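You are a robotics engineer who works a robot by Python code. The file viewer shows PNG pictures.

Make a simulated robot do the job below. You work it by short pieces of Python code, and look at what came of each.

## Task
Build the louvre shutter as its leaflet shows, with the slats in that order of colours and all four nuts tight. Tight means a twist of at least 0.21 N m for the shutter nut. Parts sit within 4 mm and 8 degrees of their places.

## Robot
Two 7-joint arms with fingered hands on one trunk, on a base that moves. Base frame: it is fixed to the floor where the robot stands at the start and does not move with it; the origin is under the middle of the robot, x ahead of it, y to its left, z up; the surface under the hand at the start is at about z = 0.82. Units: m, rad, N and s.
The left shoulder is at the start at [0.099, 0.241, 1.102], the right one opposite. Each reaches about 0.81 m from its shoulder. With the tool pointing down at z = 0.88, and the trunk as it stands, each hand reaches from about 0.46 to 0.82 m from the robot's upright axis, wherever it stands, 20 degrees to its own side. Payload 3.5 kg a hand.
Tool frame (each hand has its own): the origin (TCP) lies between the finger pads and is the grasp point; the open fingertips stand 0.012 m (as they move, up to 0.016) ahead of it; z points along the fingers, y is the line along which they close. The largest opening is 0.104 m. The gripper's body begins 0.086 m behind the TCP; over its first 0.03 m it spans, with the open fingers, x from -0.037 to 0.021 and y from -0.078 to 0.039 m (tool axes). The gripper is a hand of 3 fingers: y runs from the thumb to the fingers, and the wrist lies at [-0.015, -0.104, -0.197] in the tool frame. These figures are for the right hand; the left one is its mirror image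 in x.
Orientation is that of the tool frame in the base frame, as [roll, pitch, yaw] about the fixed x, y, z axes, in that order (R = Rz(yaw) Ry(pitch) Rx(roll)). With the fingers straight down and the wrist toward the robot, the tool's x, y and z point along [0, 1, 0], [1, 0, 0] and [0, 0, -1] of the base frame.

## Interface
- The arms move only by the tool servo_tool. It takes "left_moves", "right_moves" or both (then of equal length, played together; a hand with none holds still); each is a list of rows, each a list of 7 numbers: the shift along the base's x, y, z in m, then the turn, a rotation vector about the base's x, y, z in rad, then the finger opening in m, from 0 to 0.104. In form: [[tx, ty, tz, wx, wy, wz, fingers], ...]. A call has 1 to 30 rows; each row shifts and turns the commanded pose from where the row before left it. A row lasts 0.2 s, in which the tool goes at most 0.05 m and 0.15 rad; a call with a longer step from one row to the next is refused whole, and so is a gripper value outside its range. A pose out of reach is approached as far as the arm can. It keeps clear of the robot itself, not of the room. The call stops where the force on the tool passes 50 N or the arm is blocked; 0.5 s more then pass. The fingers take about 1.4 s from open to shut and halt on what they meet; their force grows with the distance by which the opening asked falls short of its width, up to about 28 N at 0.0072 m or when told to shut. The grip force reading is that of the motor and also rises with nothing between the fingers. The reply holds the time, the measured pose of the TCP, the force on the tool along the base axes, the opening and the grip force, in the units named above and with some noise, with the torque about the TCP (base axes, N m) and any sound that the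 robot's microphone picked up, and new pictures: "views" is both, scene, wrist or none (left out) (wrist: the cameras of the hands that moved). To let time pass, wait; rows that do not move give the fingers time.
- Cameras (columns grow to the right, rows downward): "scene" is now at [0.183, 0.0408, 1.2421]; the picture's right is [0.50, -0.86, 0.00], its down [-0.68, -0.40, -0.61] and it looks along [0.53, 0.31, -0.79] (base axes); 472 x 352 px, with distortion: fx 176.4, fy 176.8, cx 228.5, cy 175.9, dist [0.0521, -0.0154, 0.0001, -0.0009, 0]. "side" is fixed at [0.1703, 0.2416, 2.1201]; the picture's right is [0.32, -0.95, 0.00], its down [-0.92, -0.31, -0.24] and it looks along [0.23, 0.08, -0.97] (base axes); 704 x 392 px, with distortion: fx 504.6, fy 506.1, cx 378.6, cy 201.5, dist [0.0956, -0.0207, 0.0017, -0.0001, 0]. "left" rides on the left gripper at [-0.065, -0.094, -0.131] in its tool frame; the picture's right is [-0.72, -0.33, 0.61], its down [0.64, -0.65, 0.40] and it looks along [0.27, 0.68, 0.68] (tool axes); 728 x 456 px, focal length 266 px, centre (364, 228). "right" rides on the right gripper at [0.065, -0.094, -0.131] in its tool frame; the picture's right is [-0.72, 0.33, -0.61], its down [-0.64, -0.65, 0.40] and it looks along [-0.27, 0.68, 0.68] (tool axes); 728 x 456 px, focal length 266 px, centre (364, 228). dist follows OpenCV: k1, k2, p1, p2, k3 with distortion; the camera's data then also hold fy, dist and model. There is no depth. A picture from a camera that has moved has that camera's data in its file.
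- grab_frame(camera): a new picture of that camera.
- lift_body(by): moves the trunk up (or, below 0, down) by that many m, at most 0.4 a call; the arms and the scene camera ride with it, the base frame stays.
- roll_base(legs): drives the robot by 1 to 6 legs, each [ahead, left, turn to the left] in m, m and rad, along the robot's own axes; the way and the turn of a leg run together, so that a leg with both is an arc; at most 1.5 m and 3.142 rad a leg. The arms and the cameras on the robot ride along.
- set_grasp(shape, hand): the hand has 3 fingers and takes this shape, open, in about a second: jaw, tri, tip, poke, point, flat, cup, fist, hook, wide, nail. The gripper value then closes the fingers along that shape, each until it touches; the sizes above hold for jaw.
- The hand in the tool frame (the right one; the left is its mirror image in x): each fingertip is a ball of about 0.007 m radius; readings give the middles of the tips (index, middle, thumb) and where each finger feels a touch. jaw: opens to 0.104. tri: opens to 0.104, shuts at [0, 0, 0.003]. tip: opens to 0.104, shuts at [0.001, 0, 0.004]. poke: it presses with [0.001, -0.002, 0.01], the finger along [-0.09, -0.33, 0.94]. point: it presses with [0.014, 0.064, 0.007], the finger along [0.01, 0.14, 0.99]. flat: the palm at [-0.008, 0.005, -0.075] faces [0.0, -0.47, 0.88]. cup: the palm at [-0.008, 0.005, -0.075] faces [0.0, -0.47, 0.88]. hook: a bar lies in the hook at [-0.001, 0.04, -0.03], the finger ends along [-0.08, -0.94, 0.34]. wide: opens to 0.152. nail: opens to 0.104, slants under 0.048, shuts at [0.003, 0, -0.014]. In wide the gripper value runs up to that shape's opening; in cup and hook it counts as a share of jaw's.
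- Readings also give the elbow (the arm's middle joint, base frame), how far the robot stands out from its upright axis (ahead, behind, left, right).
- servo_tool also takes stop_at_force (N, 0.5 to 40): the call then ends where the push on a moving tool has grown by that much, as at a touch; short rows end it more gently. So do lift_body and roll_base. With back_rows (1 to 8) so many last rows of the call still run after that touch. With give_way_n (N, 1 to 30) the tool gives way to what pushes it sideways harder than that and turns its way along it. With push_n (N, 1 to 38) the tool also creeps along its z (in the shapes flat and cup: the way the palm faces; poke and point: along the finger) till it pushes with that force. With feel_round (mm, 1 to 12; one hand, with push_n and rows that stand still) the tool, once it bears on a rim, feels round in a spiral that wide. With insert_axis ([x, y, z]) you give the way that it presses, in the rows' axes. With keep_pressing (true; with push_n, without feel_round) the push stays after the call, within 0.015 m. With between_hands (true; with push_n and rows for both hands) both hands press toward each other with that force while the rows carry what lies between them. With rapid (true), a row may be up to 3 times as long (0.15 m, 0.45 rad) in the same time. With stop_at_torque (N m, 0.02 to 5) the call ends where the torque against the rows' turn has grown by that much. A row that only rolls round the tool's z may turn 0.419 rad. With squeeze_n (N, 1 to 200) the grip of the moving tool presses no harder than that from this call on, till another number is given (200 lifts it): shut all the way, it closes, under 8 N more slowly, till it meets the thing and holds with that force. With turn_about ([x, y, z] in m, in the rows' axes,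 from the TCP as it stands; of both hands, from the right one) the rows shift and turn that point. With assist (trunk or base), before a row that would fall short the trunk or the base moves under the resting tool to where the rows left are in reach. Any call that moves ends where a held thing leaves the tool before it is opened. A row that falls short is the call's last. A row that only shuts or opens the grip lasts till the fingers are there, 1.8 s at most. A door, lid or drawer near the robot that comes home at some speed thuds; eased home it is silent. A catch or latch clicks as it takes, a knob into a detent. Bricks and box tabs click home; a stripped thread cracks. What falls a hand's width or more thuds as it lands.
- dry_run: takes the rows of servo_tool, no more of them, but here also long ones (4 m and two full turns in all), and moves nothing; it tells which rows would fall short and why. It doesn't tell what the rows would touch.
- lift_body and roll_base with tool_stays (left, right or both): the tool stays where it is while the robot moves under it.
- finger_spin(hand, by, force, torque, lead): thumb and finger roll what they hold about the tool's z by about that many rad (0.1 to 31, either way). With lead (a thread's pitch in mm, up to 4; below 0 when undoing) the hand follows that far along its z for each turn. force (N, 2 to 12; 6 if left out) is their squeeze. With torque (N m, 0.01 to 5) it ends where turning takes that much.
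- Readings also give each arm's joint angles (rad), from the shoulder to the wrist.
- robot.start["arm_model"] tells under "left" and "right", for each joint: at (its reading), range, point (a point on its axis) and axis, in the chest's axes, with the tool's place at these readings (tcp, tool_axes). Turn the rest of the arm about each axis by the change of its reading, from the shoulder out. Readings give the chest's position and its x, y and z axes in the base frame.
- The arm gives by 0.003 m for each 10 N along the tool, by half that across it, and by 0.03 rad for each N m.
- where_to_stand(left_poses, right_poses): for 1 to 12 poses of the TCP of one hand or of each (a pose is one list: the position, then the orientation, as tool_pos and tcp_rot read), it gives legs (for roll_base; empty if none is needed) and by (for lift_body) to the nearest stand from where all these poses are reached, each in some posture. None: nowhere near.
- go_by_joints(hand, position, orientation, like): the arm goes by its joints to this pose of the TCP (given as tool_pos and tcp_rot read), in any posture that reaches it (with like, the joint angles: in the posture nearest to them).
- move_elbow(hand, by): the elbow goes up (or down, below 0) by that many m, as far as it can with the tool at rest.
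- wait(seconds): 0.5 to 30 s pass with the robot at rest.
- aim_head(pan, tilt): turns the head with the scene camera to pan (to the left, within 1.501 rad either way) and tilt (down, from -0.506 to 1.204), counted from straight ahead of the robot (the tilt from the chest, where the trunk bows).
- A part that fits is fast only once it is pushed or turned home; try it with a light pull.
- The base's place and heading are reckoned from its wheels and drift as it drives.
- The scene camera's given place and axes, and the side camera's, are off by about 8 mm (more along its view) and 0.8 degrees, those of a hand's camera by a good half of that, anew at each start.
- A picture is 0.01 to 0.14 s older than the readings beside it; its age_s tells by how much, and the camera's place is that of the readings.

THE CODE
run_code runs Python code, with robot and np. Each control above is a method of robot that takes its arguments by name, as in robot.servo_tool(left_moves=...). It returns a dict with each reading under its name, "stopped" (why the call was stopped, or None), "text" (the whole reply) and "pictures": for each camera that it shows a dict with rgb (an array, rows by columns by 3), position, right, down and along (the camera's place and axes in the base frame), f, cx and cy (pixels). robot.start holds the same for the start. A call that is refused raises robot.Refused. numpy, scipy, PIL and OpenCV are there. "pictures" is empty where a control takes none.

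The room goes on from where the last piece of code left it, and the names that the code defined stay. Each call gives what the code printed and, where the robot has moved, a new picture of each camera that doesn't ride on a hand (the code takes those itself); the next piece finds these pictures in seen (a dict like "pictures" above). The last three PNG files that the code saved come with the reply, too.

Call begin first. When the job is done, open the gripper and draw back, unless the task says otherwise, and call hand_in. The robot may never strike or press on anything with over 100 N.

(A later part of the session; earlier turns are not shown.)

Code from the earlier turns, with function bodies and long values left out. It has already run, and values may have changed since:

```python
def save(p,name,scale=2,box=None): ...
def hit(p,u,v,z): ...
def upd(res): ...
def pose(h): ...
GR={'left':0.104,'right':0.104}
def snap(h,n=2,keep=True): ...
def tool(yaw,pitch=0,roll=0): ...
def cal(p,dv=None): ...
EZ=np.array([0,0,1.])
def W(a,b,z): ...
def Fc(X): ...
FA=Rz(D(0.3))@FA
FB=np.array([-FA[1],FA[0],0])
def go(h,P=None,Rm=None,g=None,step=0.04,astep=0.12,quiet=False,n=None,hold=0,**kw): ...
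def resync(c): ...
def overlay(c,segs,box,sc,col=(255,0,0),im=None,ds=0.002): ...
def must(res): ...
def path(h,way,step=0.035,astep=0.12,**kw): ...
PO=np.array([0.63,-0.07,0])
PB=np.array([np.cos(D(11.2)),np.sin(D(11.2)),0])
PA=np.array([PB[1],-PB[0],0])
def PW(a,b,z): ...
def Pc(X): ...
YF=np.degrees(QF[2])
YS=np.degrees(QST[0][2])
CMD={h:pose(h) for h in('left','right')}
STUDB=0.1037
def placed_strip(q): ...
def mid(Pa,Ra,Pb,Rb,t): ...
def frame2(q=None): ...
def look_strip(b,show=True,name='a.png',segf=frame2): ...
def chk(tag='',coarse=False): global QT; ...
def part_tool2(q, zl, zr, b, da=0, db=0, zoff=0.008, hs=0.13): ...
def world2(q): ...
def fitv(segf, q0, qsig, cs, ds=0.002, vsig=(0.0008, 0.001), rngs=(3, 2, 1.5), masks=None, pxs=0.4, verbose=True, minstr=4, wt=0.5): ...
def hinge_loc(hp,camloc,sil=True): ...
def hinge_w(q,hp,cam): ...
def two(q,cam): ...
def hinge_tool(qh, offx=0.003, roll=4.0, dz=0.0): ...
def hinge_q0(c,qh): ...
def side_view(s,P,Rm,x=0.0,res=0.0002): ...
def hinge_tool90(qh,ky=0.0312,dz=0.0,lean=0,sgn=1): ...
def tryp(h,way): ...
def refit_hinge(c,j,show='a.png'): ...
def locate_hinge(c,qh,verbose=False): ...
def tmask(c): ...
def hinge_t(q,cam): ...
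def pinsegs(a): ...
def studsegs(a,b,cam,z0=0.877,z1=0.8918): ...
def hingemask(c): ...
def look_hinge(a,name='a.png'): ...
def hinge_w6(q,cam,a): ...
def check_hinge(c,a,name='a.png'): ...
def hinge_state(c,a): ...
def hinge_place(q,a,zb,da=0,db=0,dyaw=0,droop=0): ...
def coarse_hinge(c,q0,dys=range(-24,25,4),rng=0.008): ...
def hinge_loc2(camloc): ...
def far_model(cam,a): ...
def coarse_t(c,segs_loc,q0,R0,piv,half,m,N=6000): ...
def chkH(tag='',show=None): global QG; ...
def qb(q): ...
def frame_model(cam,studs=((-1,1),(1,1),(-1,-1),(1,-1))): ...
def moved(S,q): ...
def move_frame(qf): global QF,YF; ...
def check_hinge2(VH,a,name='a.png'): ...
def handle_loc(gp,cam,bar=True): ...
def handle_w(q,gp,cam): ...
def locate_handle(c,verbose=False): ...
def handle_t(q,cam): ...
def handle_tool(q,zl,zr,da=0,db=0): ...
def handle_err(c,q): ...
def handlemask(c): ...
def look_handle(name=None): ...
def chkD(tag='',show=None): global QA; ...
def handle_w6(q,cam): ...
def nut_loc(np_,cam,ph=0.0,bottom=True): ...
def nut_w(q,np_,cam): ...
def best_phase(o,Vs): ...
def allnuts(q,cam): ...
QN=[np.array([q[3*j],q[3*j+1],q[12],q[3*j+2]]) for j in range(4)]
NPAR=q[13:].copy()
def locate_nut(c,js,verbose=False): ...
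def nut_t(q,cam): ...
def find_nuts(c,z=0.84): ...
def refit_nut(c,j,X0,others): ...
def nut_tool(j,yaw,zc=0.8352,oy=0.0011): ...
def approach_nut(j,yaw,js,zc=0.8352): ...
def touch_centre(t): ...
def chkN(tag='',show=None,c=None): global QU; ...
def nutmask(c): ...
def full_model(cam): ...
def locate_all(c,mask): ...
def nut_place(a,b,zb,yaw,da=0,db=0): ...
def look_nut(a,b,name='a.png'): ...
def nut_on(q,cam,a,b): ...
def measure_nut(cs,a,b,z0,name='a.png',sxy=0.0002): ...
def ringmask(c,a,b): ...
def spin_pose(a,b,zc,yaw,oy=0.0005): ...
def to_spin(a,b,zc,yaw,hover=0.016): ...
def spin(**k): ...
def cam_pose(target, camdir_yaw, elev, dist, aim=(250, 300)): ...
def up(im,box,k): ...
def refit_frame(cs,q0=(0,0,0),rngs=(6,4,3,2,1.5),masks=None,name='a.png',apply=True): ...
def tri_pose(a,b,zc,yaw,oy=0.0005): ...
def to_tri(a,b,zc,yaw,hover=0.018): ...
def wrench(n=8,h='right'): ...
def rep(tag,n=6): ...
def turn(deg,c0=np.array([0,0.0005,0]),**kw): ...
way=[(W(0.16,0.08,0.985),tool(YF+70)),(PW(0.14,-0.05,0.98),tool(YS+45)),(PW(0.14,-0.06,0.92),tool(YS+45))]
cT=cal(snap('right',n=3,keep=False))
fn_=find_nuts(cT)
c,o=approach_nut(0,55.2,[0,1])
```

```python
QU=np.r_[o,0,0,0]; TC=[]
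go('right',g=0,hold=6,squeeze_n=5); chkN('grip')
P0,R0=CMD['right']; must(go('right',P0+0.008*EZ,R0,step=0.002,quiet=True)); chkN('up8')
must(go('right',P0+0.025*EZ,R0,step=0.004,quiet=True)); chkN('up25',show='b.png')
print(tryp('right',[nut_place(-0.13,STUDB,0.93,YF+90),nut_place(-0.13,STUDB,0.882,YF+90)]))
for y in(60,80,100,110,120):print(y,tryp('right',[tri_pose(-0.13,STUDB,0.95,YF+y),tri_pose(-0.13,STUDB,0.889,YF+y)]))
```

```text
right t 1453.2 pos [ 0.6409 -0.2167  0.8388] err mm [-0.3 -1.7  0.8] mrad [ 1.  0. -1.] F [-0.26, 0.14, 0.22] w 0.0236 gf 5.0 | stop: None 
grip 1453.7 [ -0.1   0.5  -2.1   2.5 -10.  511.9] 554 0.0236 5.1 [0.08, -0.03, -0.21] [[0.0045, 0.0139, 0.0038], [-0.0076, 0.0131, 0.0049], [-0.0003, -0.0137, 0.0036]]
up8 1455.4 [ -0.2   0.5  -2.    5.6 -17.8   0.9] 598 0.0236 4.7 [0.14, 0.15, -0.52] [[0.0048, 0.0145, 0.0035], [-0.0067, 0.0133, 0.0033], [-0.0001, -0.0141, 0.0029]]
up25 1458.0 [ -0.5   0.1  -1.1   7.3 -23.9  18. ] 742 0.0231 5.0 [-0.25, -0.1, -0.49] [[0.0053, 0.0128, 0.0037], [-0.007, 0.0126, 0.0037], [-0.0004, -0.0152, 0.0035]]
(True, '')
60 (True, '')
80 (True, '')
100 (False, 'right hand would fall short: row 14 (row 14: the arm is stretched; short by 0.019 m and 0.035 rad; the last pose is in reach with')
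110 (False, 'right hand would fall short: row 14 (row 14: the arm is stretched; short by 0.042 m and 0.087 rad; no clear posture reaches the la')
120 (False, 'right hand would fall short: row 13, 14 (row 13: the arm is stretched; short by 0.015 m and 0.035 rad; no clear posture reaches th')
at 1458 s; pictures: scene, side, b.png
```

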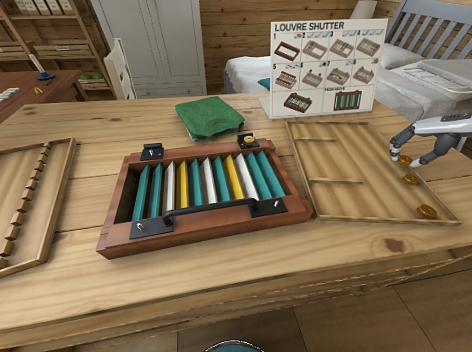

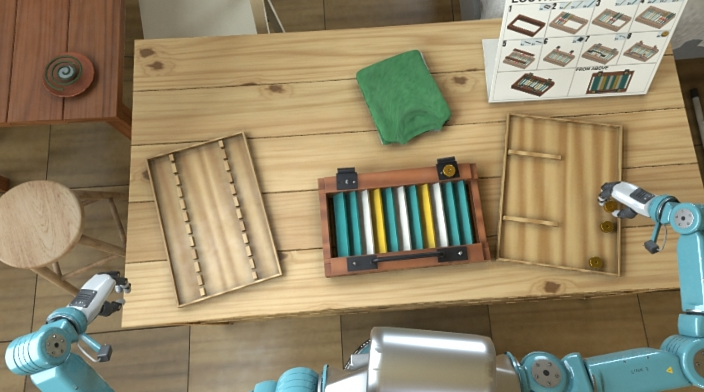

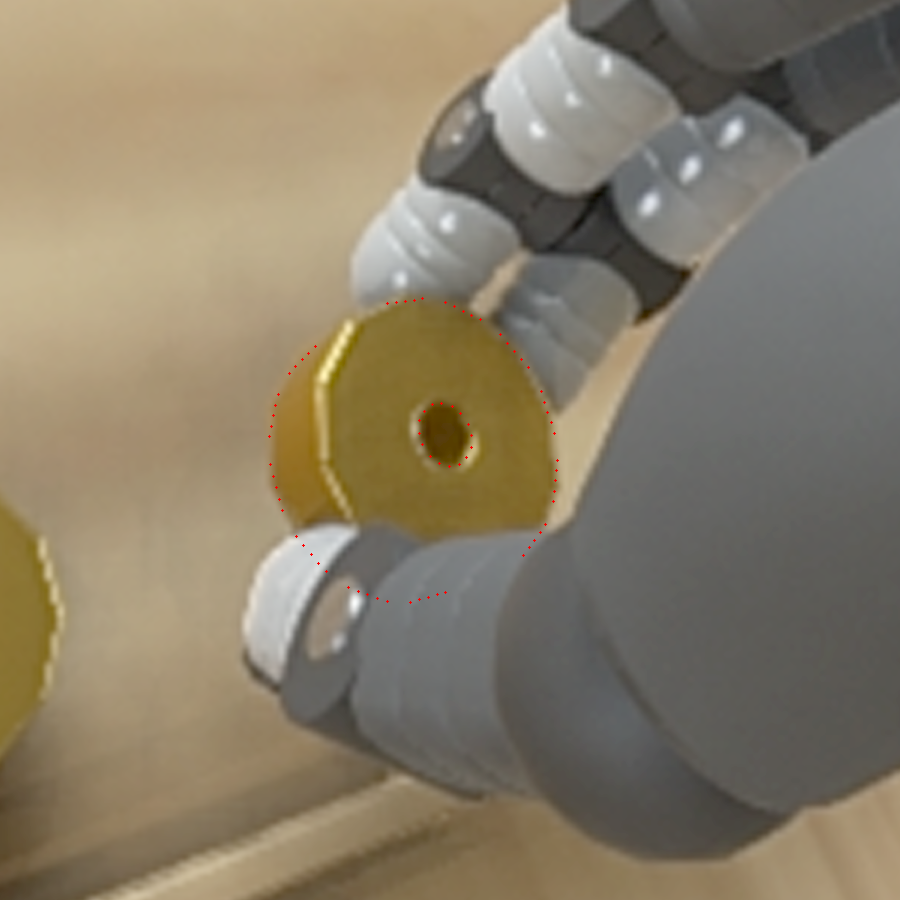

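```python
P0,R0=CMD['right']
way=[(np.r_[P0[:2],0.885],R0),(W(0.27,0.09,0.90),tool(YF+45)),(W(0.23,0.11,0.925),tool(YF+50)),(W(0.05,0.115,0.925),tool(YF+65)),nut_place(-0.13,STUDB,0.912,YF+80)]
print(tryp('right',way))
for k,(P,Rm) in enumerate(way):
    r=must(go('right',P,Rm,step=0.008,astep=0.035,quiet=True)); chkN('w%d'%k); print(r['right_elbow'])
c,e=look_nut(-0.13,STUDB)
```

```text
(True, '')
w0 1459.5 [-0.2 -0.2 -1.6  5.4 -9.1 79.3] 868 0.0231 5.3 [0.04, -0.06, -0.44] [[0.0055, 0.0132, 0.0033], [-0.0063, 0.0115, 0.0044], [0.0001, -0.0147, 0.0031]]
[0.3237, -0.3683, 1.0379]
w1 1467.8 [ -0.3  -0.4  -2.3   2.   -2.2 339.3] 930 0.0213 4.9 [0.21, 0.12, -0.73] [[0.0054, 0.0127, 0.0044], [-0.0083, 0.0125, 0.0044], [-0.0014, -0.0145, 0.0036]]
[0.4416, -0.2547, 1.0168]
w2 1469.9 [ -0.4  -0.1  -1.8   4.6   1.4 521.1] 930 0.0212 4.9 [0.06, 0.21, -0.75] [[0.0044, 0.013, 0.0033], [-0.0081, 0.0142, 0.0046], [-0.0014, -0.0138, 0.0036]]
[0.461, -0.2085, 1.0259]
w3 1475.5 [ -0.7   0.2  -1.5   3.9 -11.8  20.3] 842 0.0212 5.6 [-0.36, -0.03, -0.49] [[0.0047, 0.0126, 0.0043], [-0.0075, 0.0138, 0.0037], [-0.0009, -0.0143, 0.0027]]
[0.4821, -0.086, 1.0285]
w4 1481.1 [ -0.4   0.3  -1.7  -6.6  -9.7 343.5] 771 0.0218 5.3 [-0.27, -0.23, -0.51] [[0.0054, 0.0129, 0.0039], [-0.0081, 0.0127, 0.0041], [-0.0001, -0.0137, 0.0033]]
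[0.4276, 0.0699, 1.0618]
 1481.6 [ -0.3   0.2  -1.6 -16.3  -5.4 340.5] 798 0.021 5.1 [0.18, 0.07, -0.39] [[0.0048, 0.0124, 0.0044], [-0.0084, 0.013, 0.0034], [-0.0007, -0.0136, 0.0026]]
dv [ 0.3 -0.6 -0.   0.7 -0.2 -1.1] resync (array([-3.3, -0.9, -0.1]), array([10.2, -7.6, -5.1])) nut bottom [-0.9 -3.5 19.4]
at 1482 s; pictures: scene, side, a.png
```

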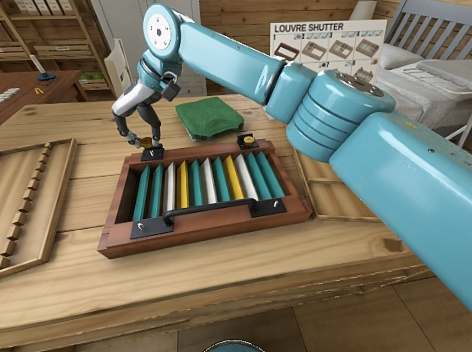

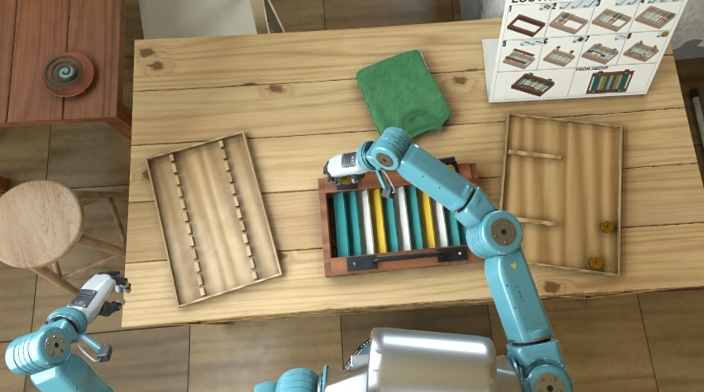

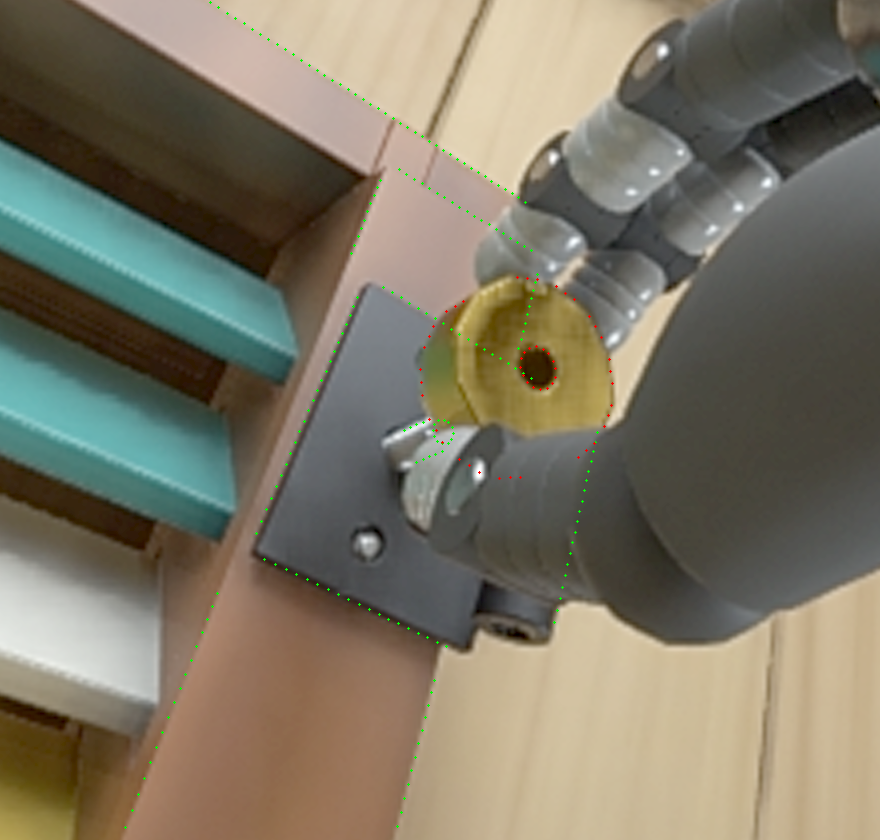

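```python
A,B,Y=-0.13,STUDB,YF+80
QU[3:5]*=0.5
must(go('right',*nut_place(A,B,0.903,Y),step=0.003,stop_at_force=2,quiet=True)); c,e=look_nut(A,B,None)
must(go('right',*nut_place(A,B,0.897,Y),step=0.002,stop_at_force=2,quiet=True)); c,e=look_nut(A,B)
```

```text
1483.3 [ -0.2   0.1  -1.7  -9.9 -11.7 337. ] 784 0.021 4.8 [-0.23, 0.41, -0.31] [[0.0044, 0.0132, 0.0041], [-0.0082, 0.0128, 0.004], [0.0002, -0.0145, 0.0026]]
dv [-0.3 -0.5 -0.8  0.2 -0.6 -0.1] resync (array([ 0.9,  1.3, -0.1]), array([-3. , -0.6,  2.1])) nut bottom [-0.7  1.3  9.9]
 1485.0 [ -0.2  -0.   -1.7  -8.4 -22.5  19.2] 672 0.021 4.9 [0.24, 0.05, -0.64] [[0.0048, 0.0131, 0.0046], [-0.0077, 0.0125, 0.0048], [0.0004, -0.014, 0.0031]]
dv [-0.2 -0.4 -0.1  0.2 -0.5 -0.4] resync (array([ 0. , -0.3, -1. ]), array([-4.8,  4.9,  3. ])) nut bottom [ 0.4 -0.1  3. ]
at 1485 s; pictures: scene, side, a.png
```

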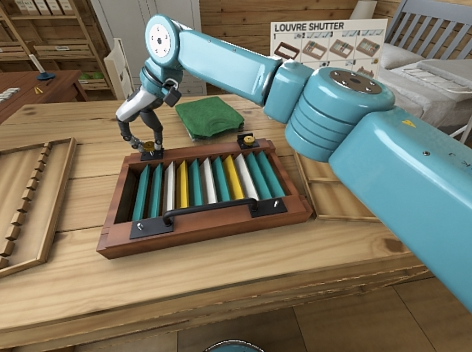

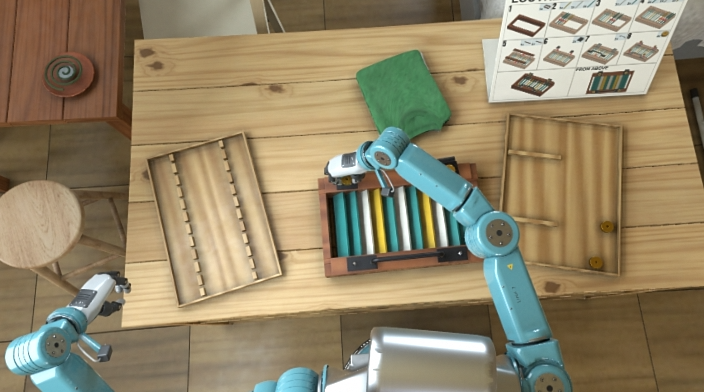

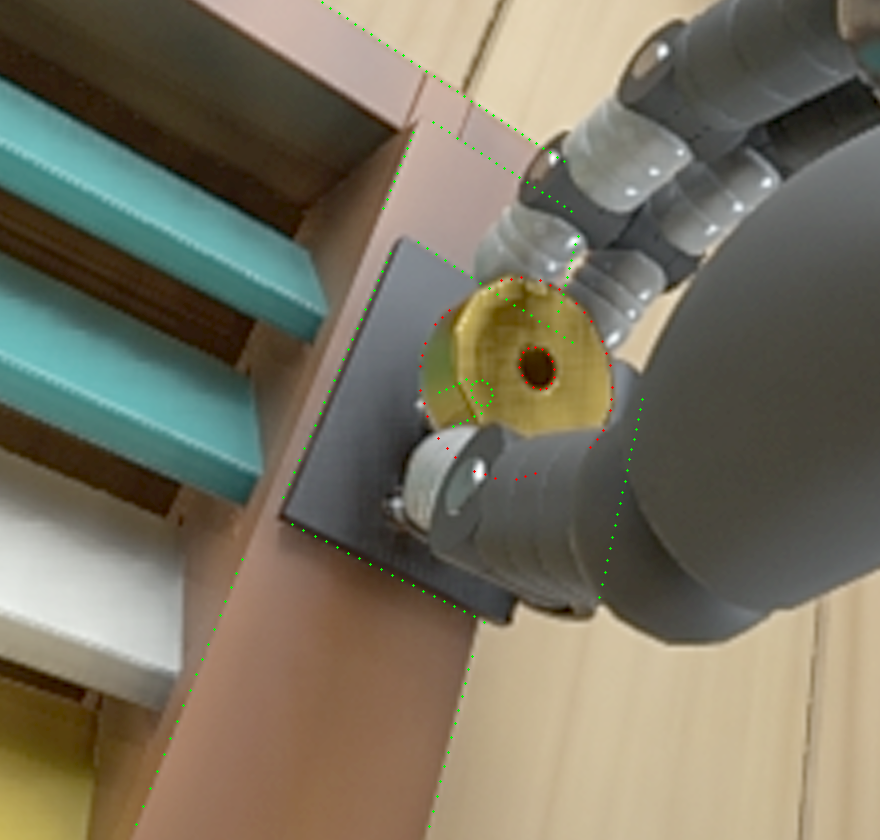

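```python
P0,R0=CMD['right']; Pn,Rn_=nut_place(A,B,0.888,Y)
r=go('right',P0+(-e[0]*FA-e[1]*FB)/1000-(e[2]/1000+0.005)*EZ,R0,step=0.001,stop_at_force=2); c,e=look_nut(A,B)
if not r['stopped']:
    P0,R0=CMD['right']; r=go('right',P0-0.006*EZ,R0,step=0.0007,stop_at_force=2); c,e=look_nut(A,B)
```

```text
right t 1486.8 pos [0.4808 0.4265 0.905 ] err mm [ 0.3 -0.8  5.7] mrad [2. 1. 2.] F [0.9, -0.5, 0.3] w 0.021 gf 5.0 | stop: stopped in row 7 (right hand): the force on the tool changed by as much as was asked; the commanded pose now lies on the row's line, as far along as the tool got 
 1487.4 [ -0.2   0.1  -1.9  -2.  -21.8  35.2] 729 0.021 4.9 [0.22, 0.57, 0.29] [[0.0057, 0.0133, 0.0041], [-0.0079, 0.0131, 0.0047], [0.0001, -0.014, 0.0035]]
dv [-0.   0.2 -1.1 -0.  -1.   0.1] resync (array([-0.5,  0.3, -1. ]), array([ 0.7, -0.2, -1.5])) nut bottom [ 0.4 -0.4 -0.1]
at 1487 s; pictures: scene, side, a.png
```

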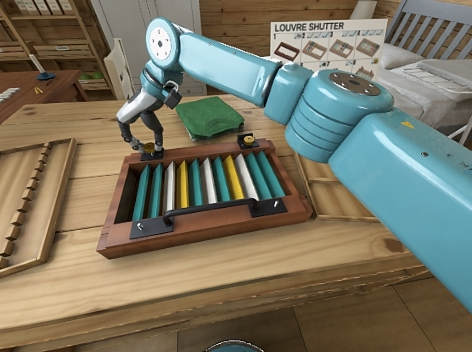

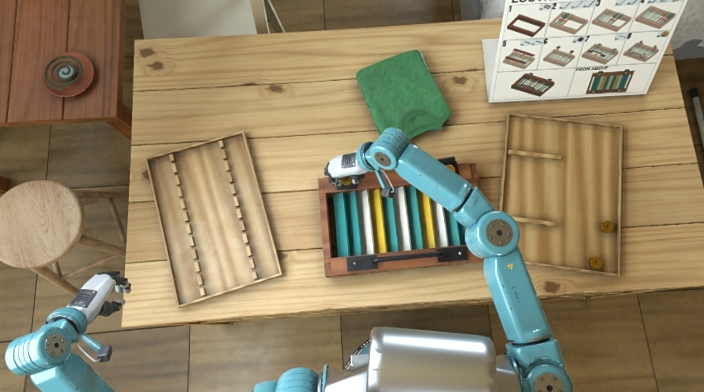

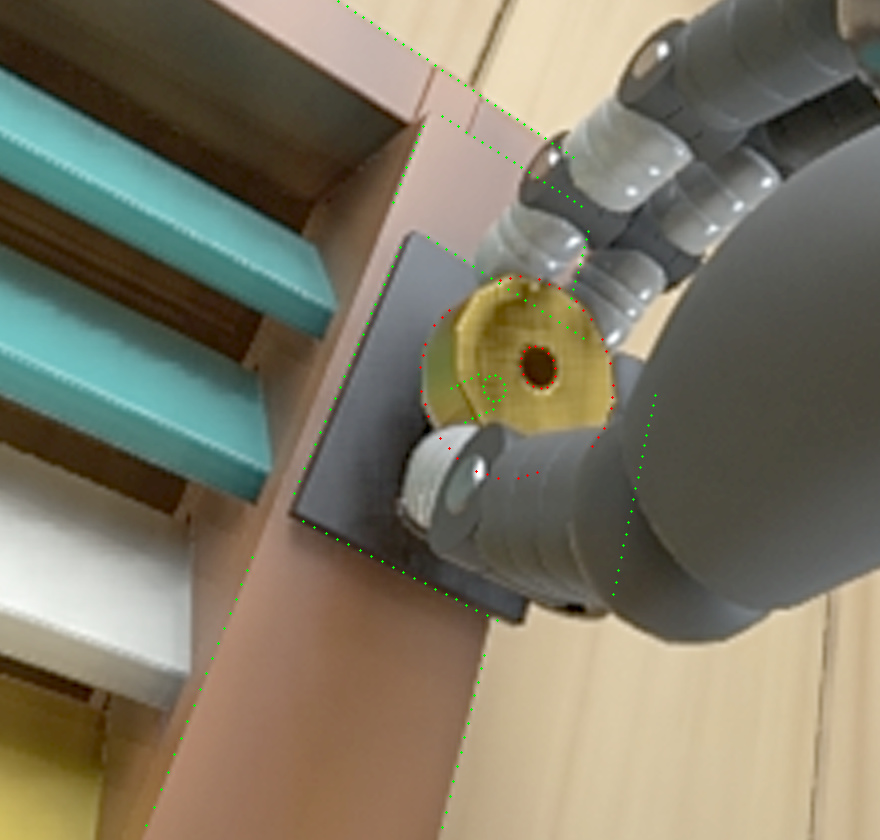

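```python
P0,R0=CMD['right']
r=go('right',P0+(-0.0005*FA+0.0005*FB)+0.0005*EZ,R0,step=0.001,hold=3)
P0,R0=CMD['right']; r=go('right',P0-0.006*EZ,R0,step=0.0006,stop_at_force=2.2); c,e=look_nut(A,B)
```

```text
right t 1488.2 pos [0.4826 0.4277 0.9056] err mm [2.  0.3 1.1] mrad [-0.  2. -0.] F [0.2, 0.19, -0.77] w 0.0211 gf 5.0 | stop: None 
right t 1490.6 pos [0.4815 0.4285 0.9004] err mm [0.9 1.1 1.9] mrad [-0.  2. -0.] F [-0.4, 0.9, -0.1] w 0.0211 gf 5.0 | stop: None 
 1491.1 [  0.1   0.1  -2.2  -0.7 -16.5 348.3] 773 0.0211 5.0 [-0.4, 1.49, -0.46] [[0.005, 0.0134, 0.004], [-0.0071, 0.0129, 0.0035], [0.0002, -0.0147, 0.0023]]
dv [-0.1 -0.9 -0.9 -0.2 -0.9  0.4] resync (array([ 0.3, -0.3,  0.9]), array([-0.1,  0.1, -0.4])) nut bottom [ 0.3  0.  -4.4]
at 1491 s; pictures: scene, side, a.png
```

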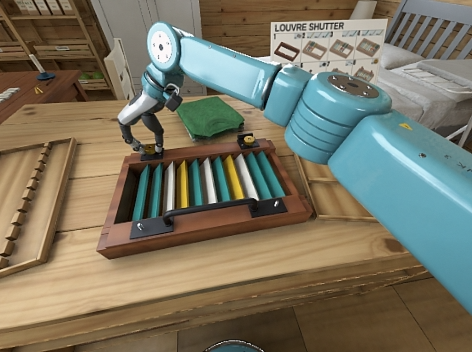

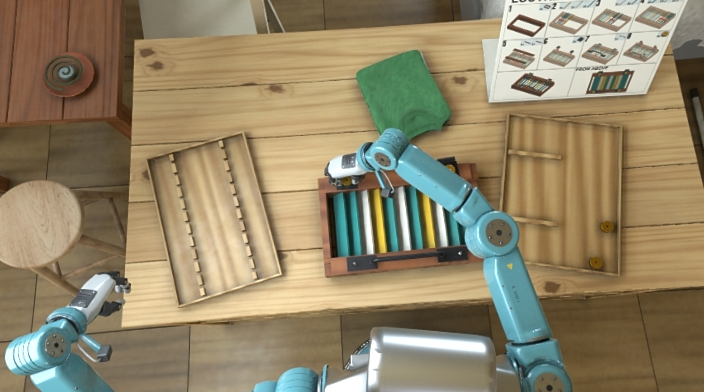

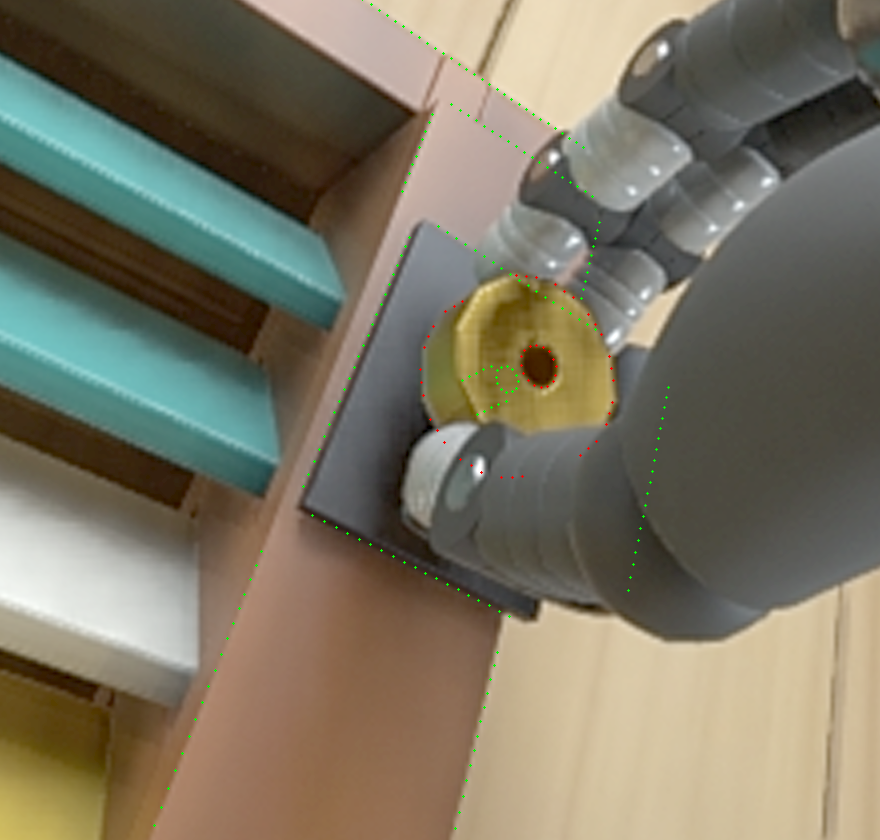

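```python
P0,R0=CMD['right']; r=go('right',P0+np.array([-0.0001,0.0004,-0.007]),R0,step=0.0006,stop_at_force=2.2); c,e=look_nut(A,B)
```

```text
right t 1493.7 pos [0.4808 0.4283 0.8954] err mm [0.  0.8 3. ] mrad [-0.  2. -0.] F [0.5, 1.0, 0.0] w 0.0211 gf 5.2 | stop: stopped in row 10 (right hand): the force on the tool changed by as much as was asked; the commanded pose now lies on the row's line, as far along as the tool got 
 1494.2 [ -0.3   0.1  -1.9   8.1 -29.   13.6] 696 0.0211 5.0 [-0.02, 0.33, 0.71] [[0.0051, 0.0129, 0.0036], [-0.0076, 0.0131, 0.0033], [0.0004, -0.0137, 0.003]]
dv [ 0.  -0.2 -0.9  0.1 -0.8 -0.2] resync (array([-0.3, -0.4, -0.4]), array([ 0. , -2.4,  0.7])) nut bottom [-0.5  0.4 -9.1]
at 1494 s; pictures: scene, side, a.png
```

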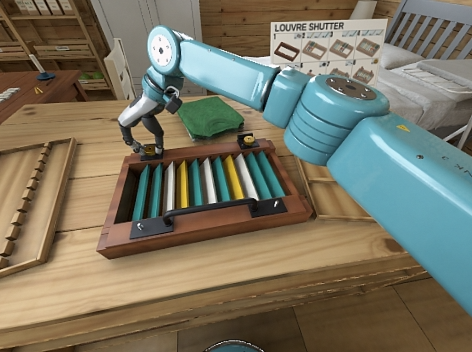

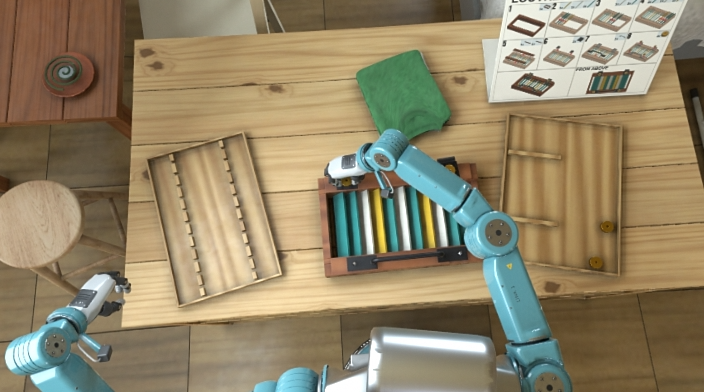

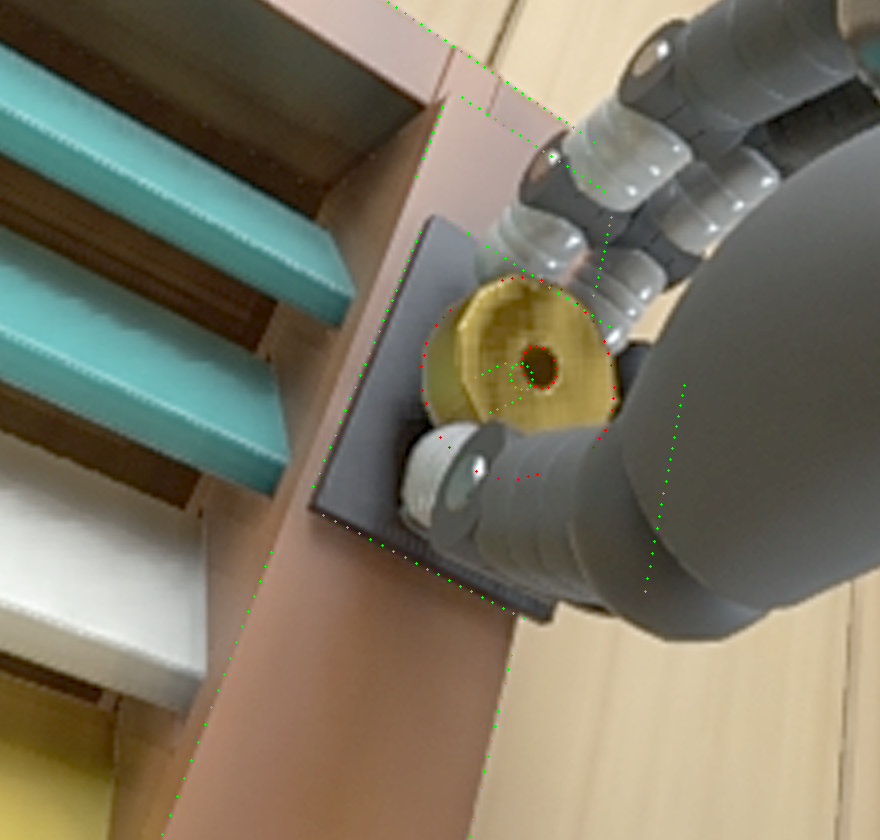

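```python
def let_go_and_tip(A,B):
    go('right',g=0.038,hold=4,squeeze_n=200,quiet=True)
    P0,R0=CMD['right']; must(go('right',P0+0.030*EZ,R0,step=0.005,stop_at_force=3,quiet=True))
    c=cal(snap('right',n=2,keep=False)); q,cs=measure_nut([c],A,B,0.8976,name='a.png'); resync(cs[0])
    r=upd(robot.set_grasp(shape='tip',hand='right')); GR['right']=0.104
    go('right',g=0.036,hold=4,quiet=True)
let_go_and_tip(A,B)
c=to_spin(A,B,0.892,YF+85)
r=spin(by=12.5,lead=1.0,torque=0.06,force=5)
c=cal(snap('right',n=2,keep=False)); q_,c2=refit_frame([c],rngs=(4,3,2,1.5),masks=[ringmask(c,A,B)],name=None,apply=False)
q,cs=measure_nut([c],A,B,0.8955,name='b.png'); print(Fc(cs[0]['tcp']))
```

```text
nut [ -0.1   0.  897.7  -1.3  -1. ] phase 29.3 sd z 0.34 1780
pinch centre off (a,b,z mm) [ 1.  -0.7  0.4] [-0.34, 0.0, 0.41] None
['t: 1545.4', 'right_tool_pos: [0.4817, 0.4263, 0.8945]', 'right_tcp_rot: [3.138, -0.004, -2.791]', 'right_force: [-0.3, -0.1, 0.3]', 'right_mean force: [0.05, 1.25, 0.25]', 'right_moment: [0.0, 0.02, 0.01]', 'right_gripper_width: 0.0311', 'right_finger_force: 0.1', 'right_shape: tip', 'right_fingertips: [[0.0037, 0.0252, 0.0054], [-0.0093, -0.003, -0.0492], [-0.0047, -0.0216, 0.0022]]', 'fingers rolled: 12.479', 'strokes: 18']
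n [172] med [0.16]
frame moved a,b mm, deg [-0.9  0.1] 0.04 [[ 0.  -0.  -0.7  0.6 -1.2  0. ]]
nut [ -0.1   0.  895.8  -0.5  -1.6] phase 22.4 sd z 0.31 1182
[-0.1282  0.1033  0.894 ]
at 1546 s; pictures: scene, side, a.png, b.png
```

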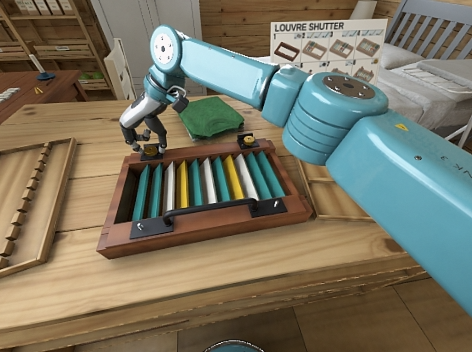

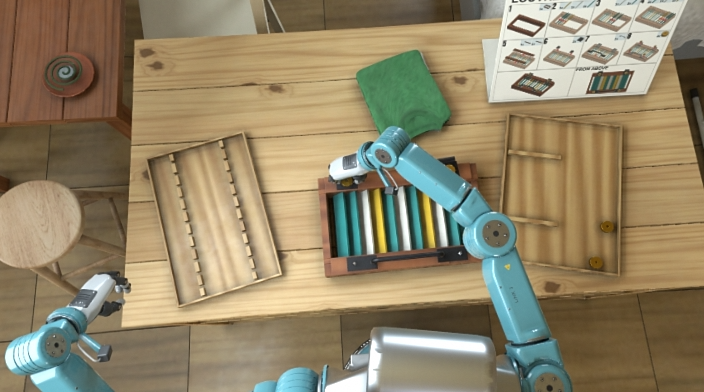

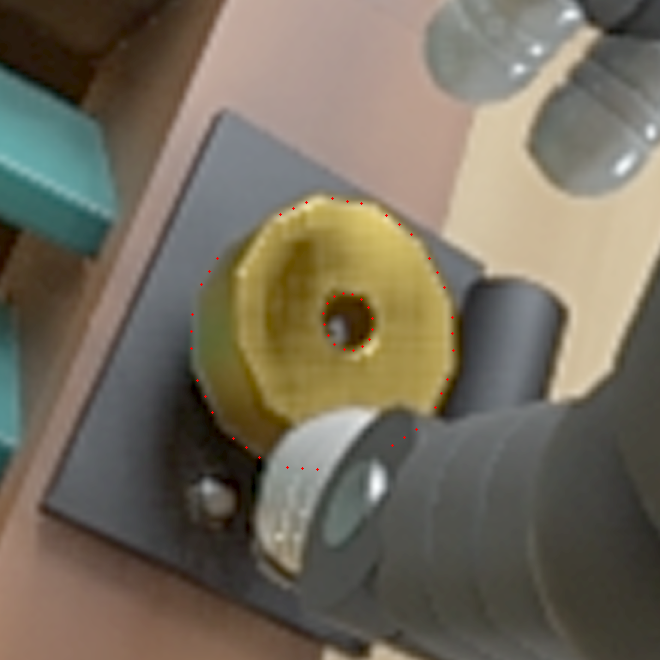

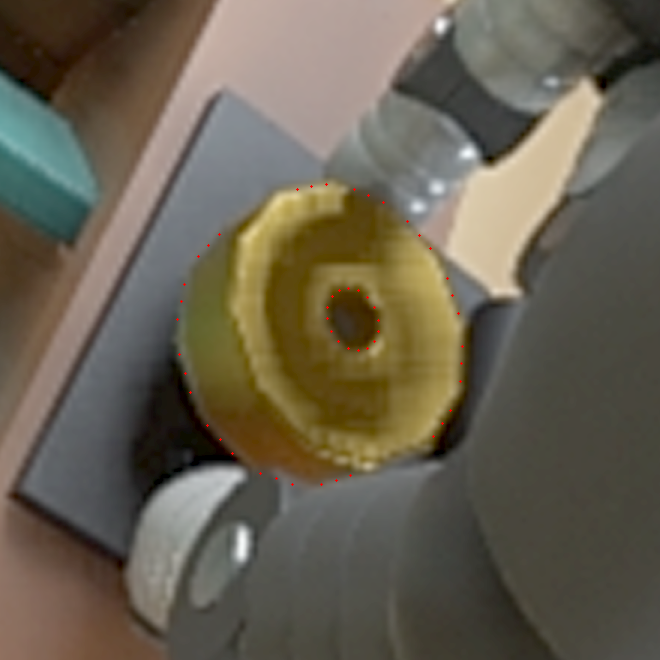

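```python
def recentre(c,A,B,zc):
    resync(c); P0,R0=CMD['right']; yaw=np.degrees(np.arctan2(R0[1,1],R0[0,1])); P,Rm=spin_pose(A,B,zc,yaw)
    go('right',P,Rm,step=0.001,quiet=True,stop_at_force=3); return ((Fc(P0)-Fc(P))*1000).round(1)
def spin_chunk(A,B,by,z0,zc=0.890,name='b.png',**kw):
    global cS
    print('was off',recentre(cS,A,B,zc))
    r=upd(robot.finger_spin(hand='right',by=by,**kw)); CMD['right']=pose('right'); GR['right']=r['right_gripper_width']
    L=r['text'].split('\n'); print(r['stopped'],[l for l in L if not l.startswith(('left','trunk','robot x','stands','chest','head','right'))])
    c=cal(snap('right',n=2,keep=False)); q_,c2=refit_frame([c],rngs=(4,3,2,1.5),masks=[ringmask(c,A,B)],name=None,apply=False)
    q,cs=measure_nut([c],A,B,z0,name=name); cS=cs[0]; R0=cS['R']; print('tcp',Fc(cS['tcp']),'yaw',np.degrees(np.arctan2(R0[1,1],R0[0,1]))-YF); return r,q,q_
cS=cs[0]
r,q,q_=spin_chunk(A,B,7.0,0.8947,zc=0.8905,lead=1.0,torque=0.06,force=5)
```

```text
was off [ 1.2 -0.6 -0. ]
None ['t: 1571.1', 'fingers rolled: 6.964', 'strokes: 11']
n [169] med [0.2]
frame moved a,b mm, deg [-0.1  0.3] 0.04 [[-0.  -0.  -0.8  0.9 -1.3 -0. ]]
nut [ -0.    0.  894.4  -0.3  -0.5] phase 25.0 sd z 0.31 1055
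tcp [-0.1292  0.1043  0.8921] yaw 85.27459132710229
at 1572 s; pictures: scene, side, b.png
```

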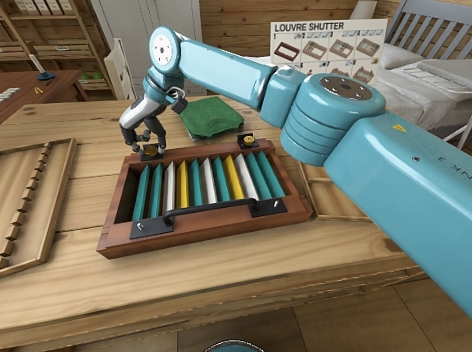

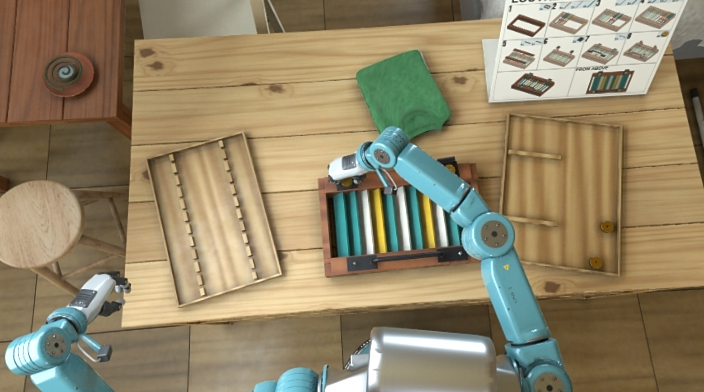

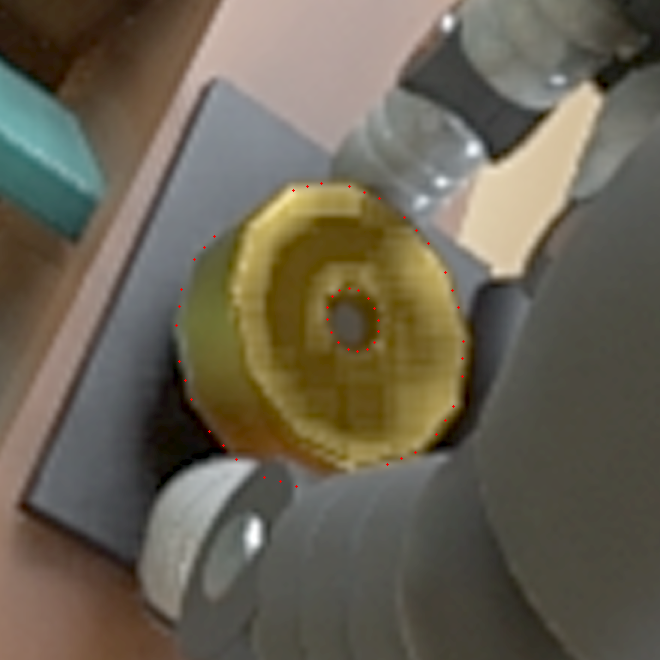

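```python
for k in range(4):
    r,q,q_=spin_chunk(A,B,1.3,0.8942,zc=0.8900,lead=1.0,torque=0.06,force=5)
    if r['stopped'] or 'torque' in r['text'] or 'slip' in r['text'] or np.hypot(*(q_[:2]+q_[2]*np.array([-B,A])))>0.002: break
print(r['text'][-300:])
```

```text
was off [ 0.3  0.3 -1.4]
None ['t: 1581.0', 'fingers rolled: 1.274', 'strokes: 3']
n [171] med [0.2]
frame moved a,b mm, deg [-0.4 -0.2] 0.05 [[ 0.  -0.  -1.   0.8 -1.4  0. ]]
nut [ -0.   -0.  894.7  -3.2  -0.6] phase 23.5 sd z 0.33 926
tcp [-0.1297  0.1033  0.893 ] yaw 85.34193566151745
was off [-0.2 -0.7 -0.5]
None ['t: 1591.0', 'fingers rolled: 1.274', 'strokes: 3']
n [173] med [0.2]
frame moved a,b mm, deg [-0.5 -0. ] 0.04 [[ 0.  -0.  -0.1  0.8 -0.9  0. ]]
nut [ -0.1  -0.  894.2  -2.8  -0.3] phase 4.3 sd z 0.32 1161
tcp [-0.1295  0.1042  0.8938] yaw 85.30328463267837
was off [0.  0.3 0.3]
None ['t: 1599.2', 'fingers rolled: 1.292', 'strokes: 3']
n [171] med [0.21]
frame moved a,b mm, deg [0.2 0.7] 0.03 [[-0.  -0.  -0.5  0.6 -1.  -0. ]]
nut [ -0.    0.1 894.   -3.2  -0.2] phase 5.7 sd z 0.33 949
tcp [-0.1294  0.1039  0.8932] yaw 85.27640091358137
was off [ 0.1 -0.  -0.3]
the twist at the wrist rose to the torque asked for ['t: 1607.2', 'fingers rolled: 1.03', 'strokes: 2', 'stopped: the twist at the wrist rose to the torque asked for']
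n [173] med [0.2]
frame moved a,b mm, deg [-0.3  0.7] 0.11 [[-0.  -0.  -0.5  0.9 -1.1 -0. ]]
nut [ -0.1   0.  893.9  -3.   -0.4] phase 5.2 sd z 0.34 1019
tcp [-0.1299  0.104   0.8933] yaw 85.32911259183139
746, 0.4]
stands out: [0.672, 0.24, 0.702, 0.3]
chest position: [0.0679, 0.1135, 1.041]
chest axes: [[0.8801, 0.372, -0.295], [-0.3893, 0.9211, 0.0], [0.2717, 0.1148, 0.9555]]
head pan, tilt: [-0.148, 0.852]
fingers rolled: 1.03
strokes: 2
stopped: the twist at the wrist rose to the torque asked for
at 1608 s; pictures: scene, side, b.png
```

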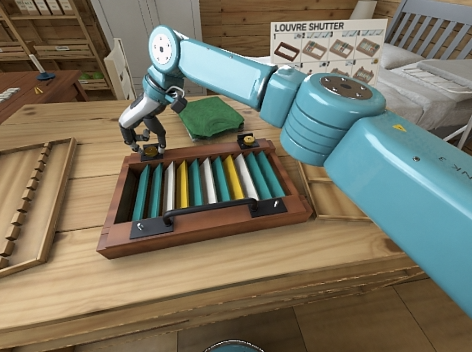

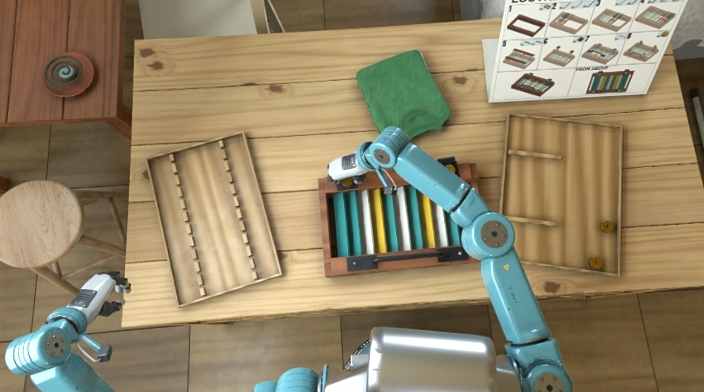

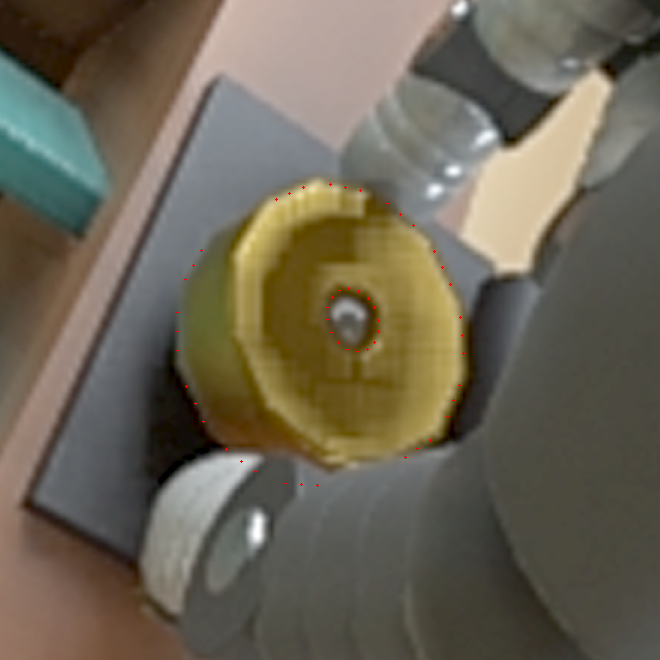

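```python
def yawF():
    P,Rm=CMD['right']; return (np.degrees(np.arctan2(Rm[1,1],Rm[0,1]))-YF+180)%360-180
def tip_to_tri():
    go('right',g=0.036,hold=3,quiet=True,squeeze_n=200)
    P0,R0=CMD['right']; must(go('right',P0+0.03*EZ,R0,step=0.005,stop_at_force=3,quiet=True))
    r=upd(robot.set_grasp(shape='tri',hand='right')); GR['right']=0.104
    go('right',g=0.035,hold=4,quiet=True)
def rep(tag,n=6):
    F,M,sM,r=wrench(n); P,Rm=pose('right'); yaw=(np.degrees(np.arctan2(Rm[1,1],Rm[0,1]))-YF+180)%360-180
    print(tag,'yaw %.1f'%yaw,'F',F.round(1),'Mz %.3f'%M[2],'+-%.3f'%sM[2],'w',r['right_gripper_width'],'gf',r['right_finger_force'],r.get('sound',''))
    return F,M,r
def stroke(A,B,yend,target=0.275,sq=16,name='b.png'):
    go('right',g=0,hold=6,squeeze_n=6,quiet=True); go('right',g=0,hold=4,squeeze_n=sq,quiet=True); F,M,r=rep('grip',3)
    c=cal(snap('right',keep=False)); q0,_=measure_nut([c],A,B,0.894,name=None)
    done=False; Mz=0
    while yawF()>yend+0.5:
        st=min(yawF()-yend,5 if Mz<0.17 else 3)
        r=turn(st,stop_at_torque=0.22); F,M,r=rep('turn',4 if Mz<0.2 else 8); Mz=M[2]
        if np.hypot(*F[:2])>7 or r.get('sound'): break
        if Mz>target:
            F,M,r=rep('again',10)
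            if M[2]>target-0.012: done=True; break
    c=cal(snap('right',keep=False)); q1,_=measure_nut([c],A,B,0.894,name=name)
    turn(-min(8,max(0,Mz)/0.035)); F,M,r=rep('eased',2)
    go('right',g=0.034,hold=4,squeeze_n=200,quiet=True)
    c=cal(snap('right',keep=False)); q_,c2=refit_frame([c],rngs=(4,3,2,1.5),masks=[ringmask(c,A,B)],name=None,apply=False)
    return done,Mz,q_
def regrip(A,B,zc,y0):
    c=cal(snap('right',keep=False)); c,dv=locate_all(c,ringmask(c,A,B)); resync(c)
    P,Rm=tri_pose(A,B,zc,YF+y0); go('right',P,Rm,step=0.002,astep=0.06,quiet=True,stop_at_force=3)
    for k in range(2):
        c=cal(snap('right',keep=False)); c,dv=locate_all(c,ringmask(c,A,B)); resync(c); e=(Fc(c['tcp'])-Fc(P))*1000
        if np.abs(e).max()<0.6: break
        go('right',P,Rm,step=0.001,quiet=True,stop_at_force=3)
    print('regrip off',e.round(1))
tip_to_tri()
c=to_tri(A,B,0.8895,YF+90)
print(stroke(A,B,68))
```

```text
grip centre off (a,b,z mm) [-0.  -0.6  1.1] [0.13, 0.0, -0.26] None
grip yaw 90.2 F [-1.6 -1.1 -0.1] Mz 0.017 +-0.015 w 0.0197 gf 16.3 
nut [ -0.   -0.1 894.3  -0.8   0.6] phase 0.5 sd z 0.38 532
turn yaw 85.2 F [-2.8 -1.3  0.2] Mz 0.085 +-0.006 w 0.0205 gf 16.7 
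turn yaw 80.4 F [-3.6 -1.9  0. ] Mz 0.173 +-0.018 w 0.0206 gf 15.9 
turn yaw 77.7 F [-4. -2.  0.] Mz 0.165 +-0.017 w 0.0206 gf 15.8 
turn yaw 72.5 F [-2.5 -1.   0.3] Mz 0.173 +-0.006 w 0.0207 gf 16.4 
turn yaw 69.4 F [-4.   0.6  0.1] Mz 0.182 +-0.011 w 0.0207 gf 16.4 
turn yaw 68.4 F [-4.   0.3  0.1] Mz 0.190 +-0.006 w 0.0207 gf 16.0 
nut [  0.1   0.1 894.3  -0.6  -0.8] phase 19.2 sd z 0.38 557
eased yaw 73.4 F [-3.3  0.9  0.2] Mz 0.080 +-0.010 w 0.0211 gf 15.0 
n [139] med [0.13]
frame moved a,b mm, deg [-0.7  0.7] 0.05 [[-0.  -0.  -0.2  0.2 -0.6 -0. ]]
(False, np.float64(0.19), array([-0.0007,  0.0007,  0.0009]))
at 1646 s; pictures: scene, side, b.png
```

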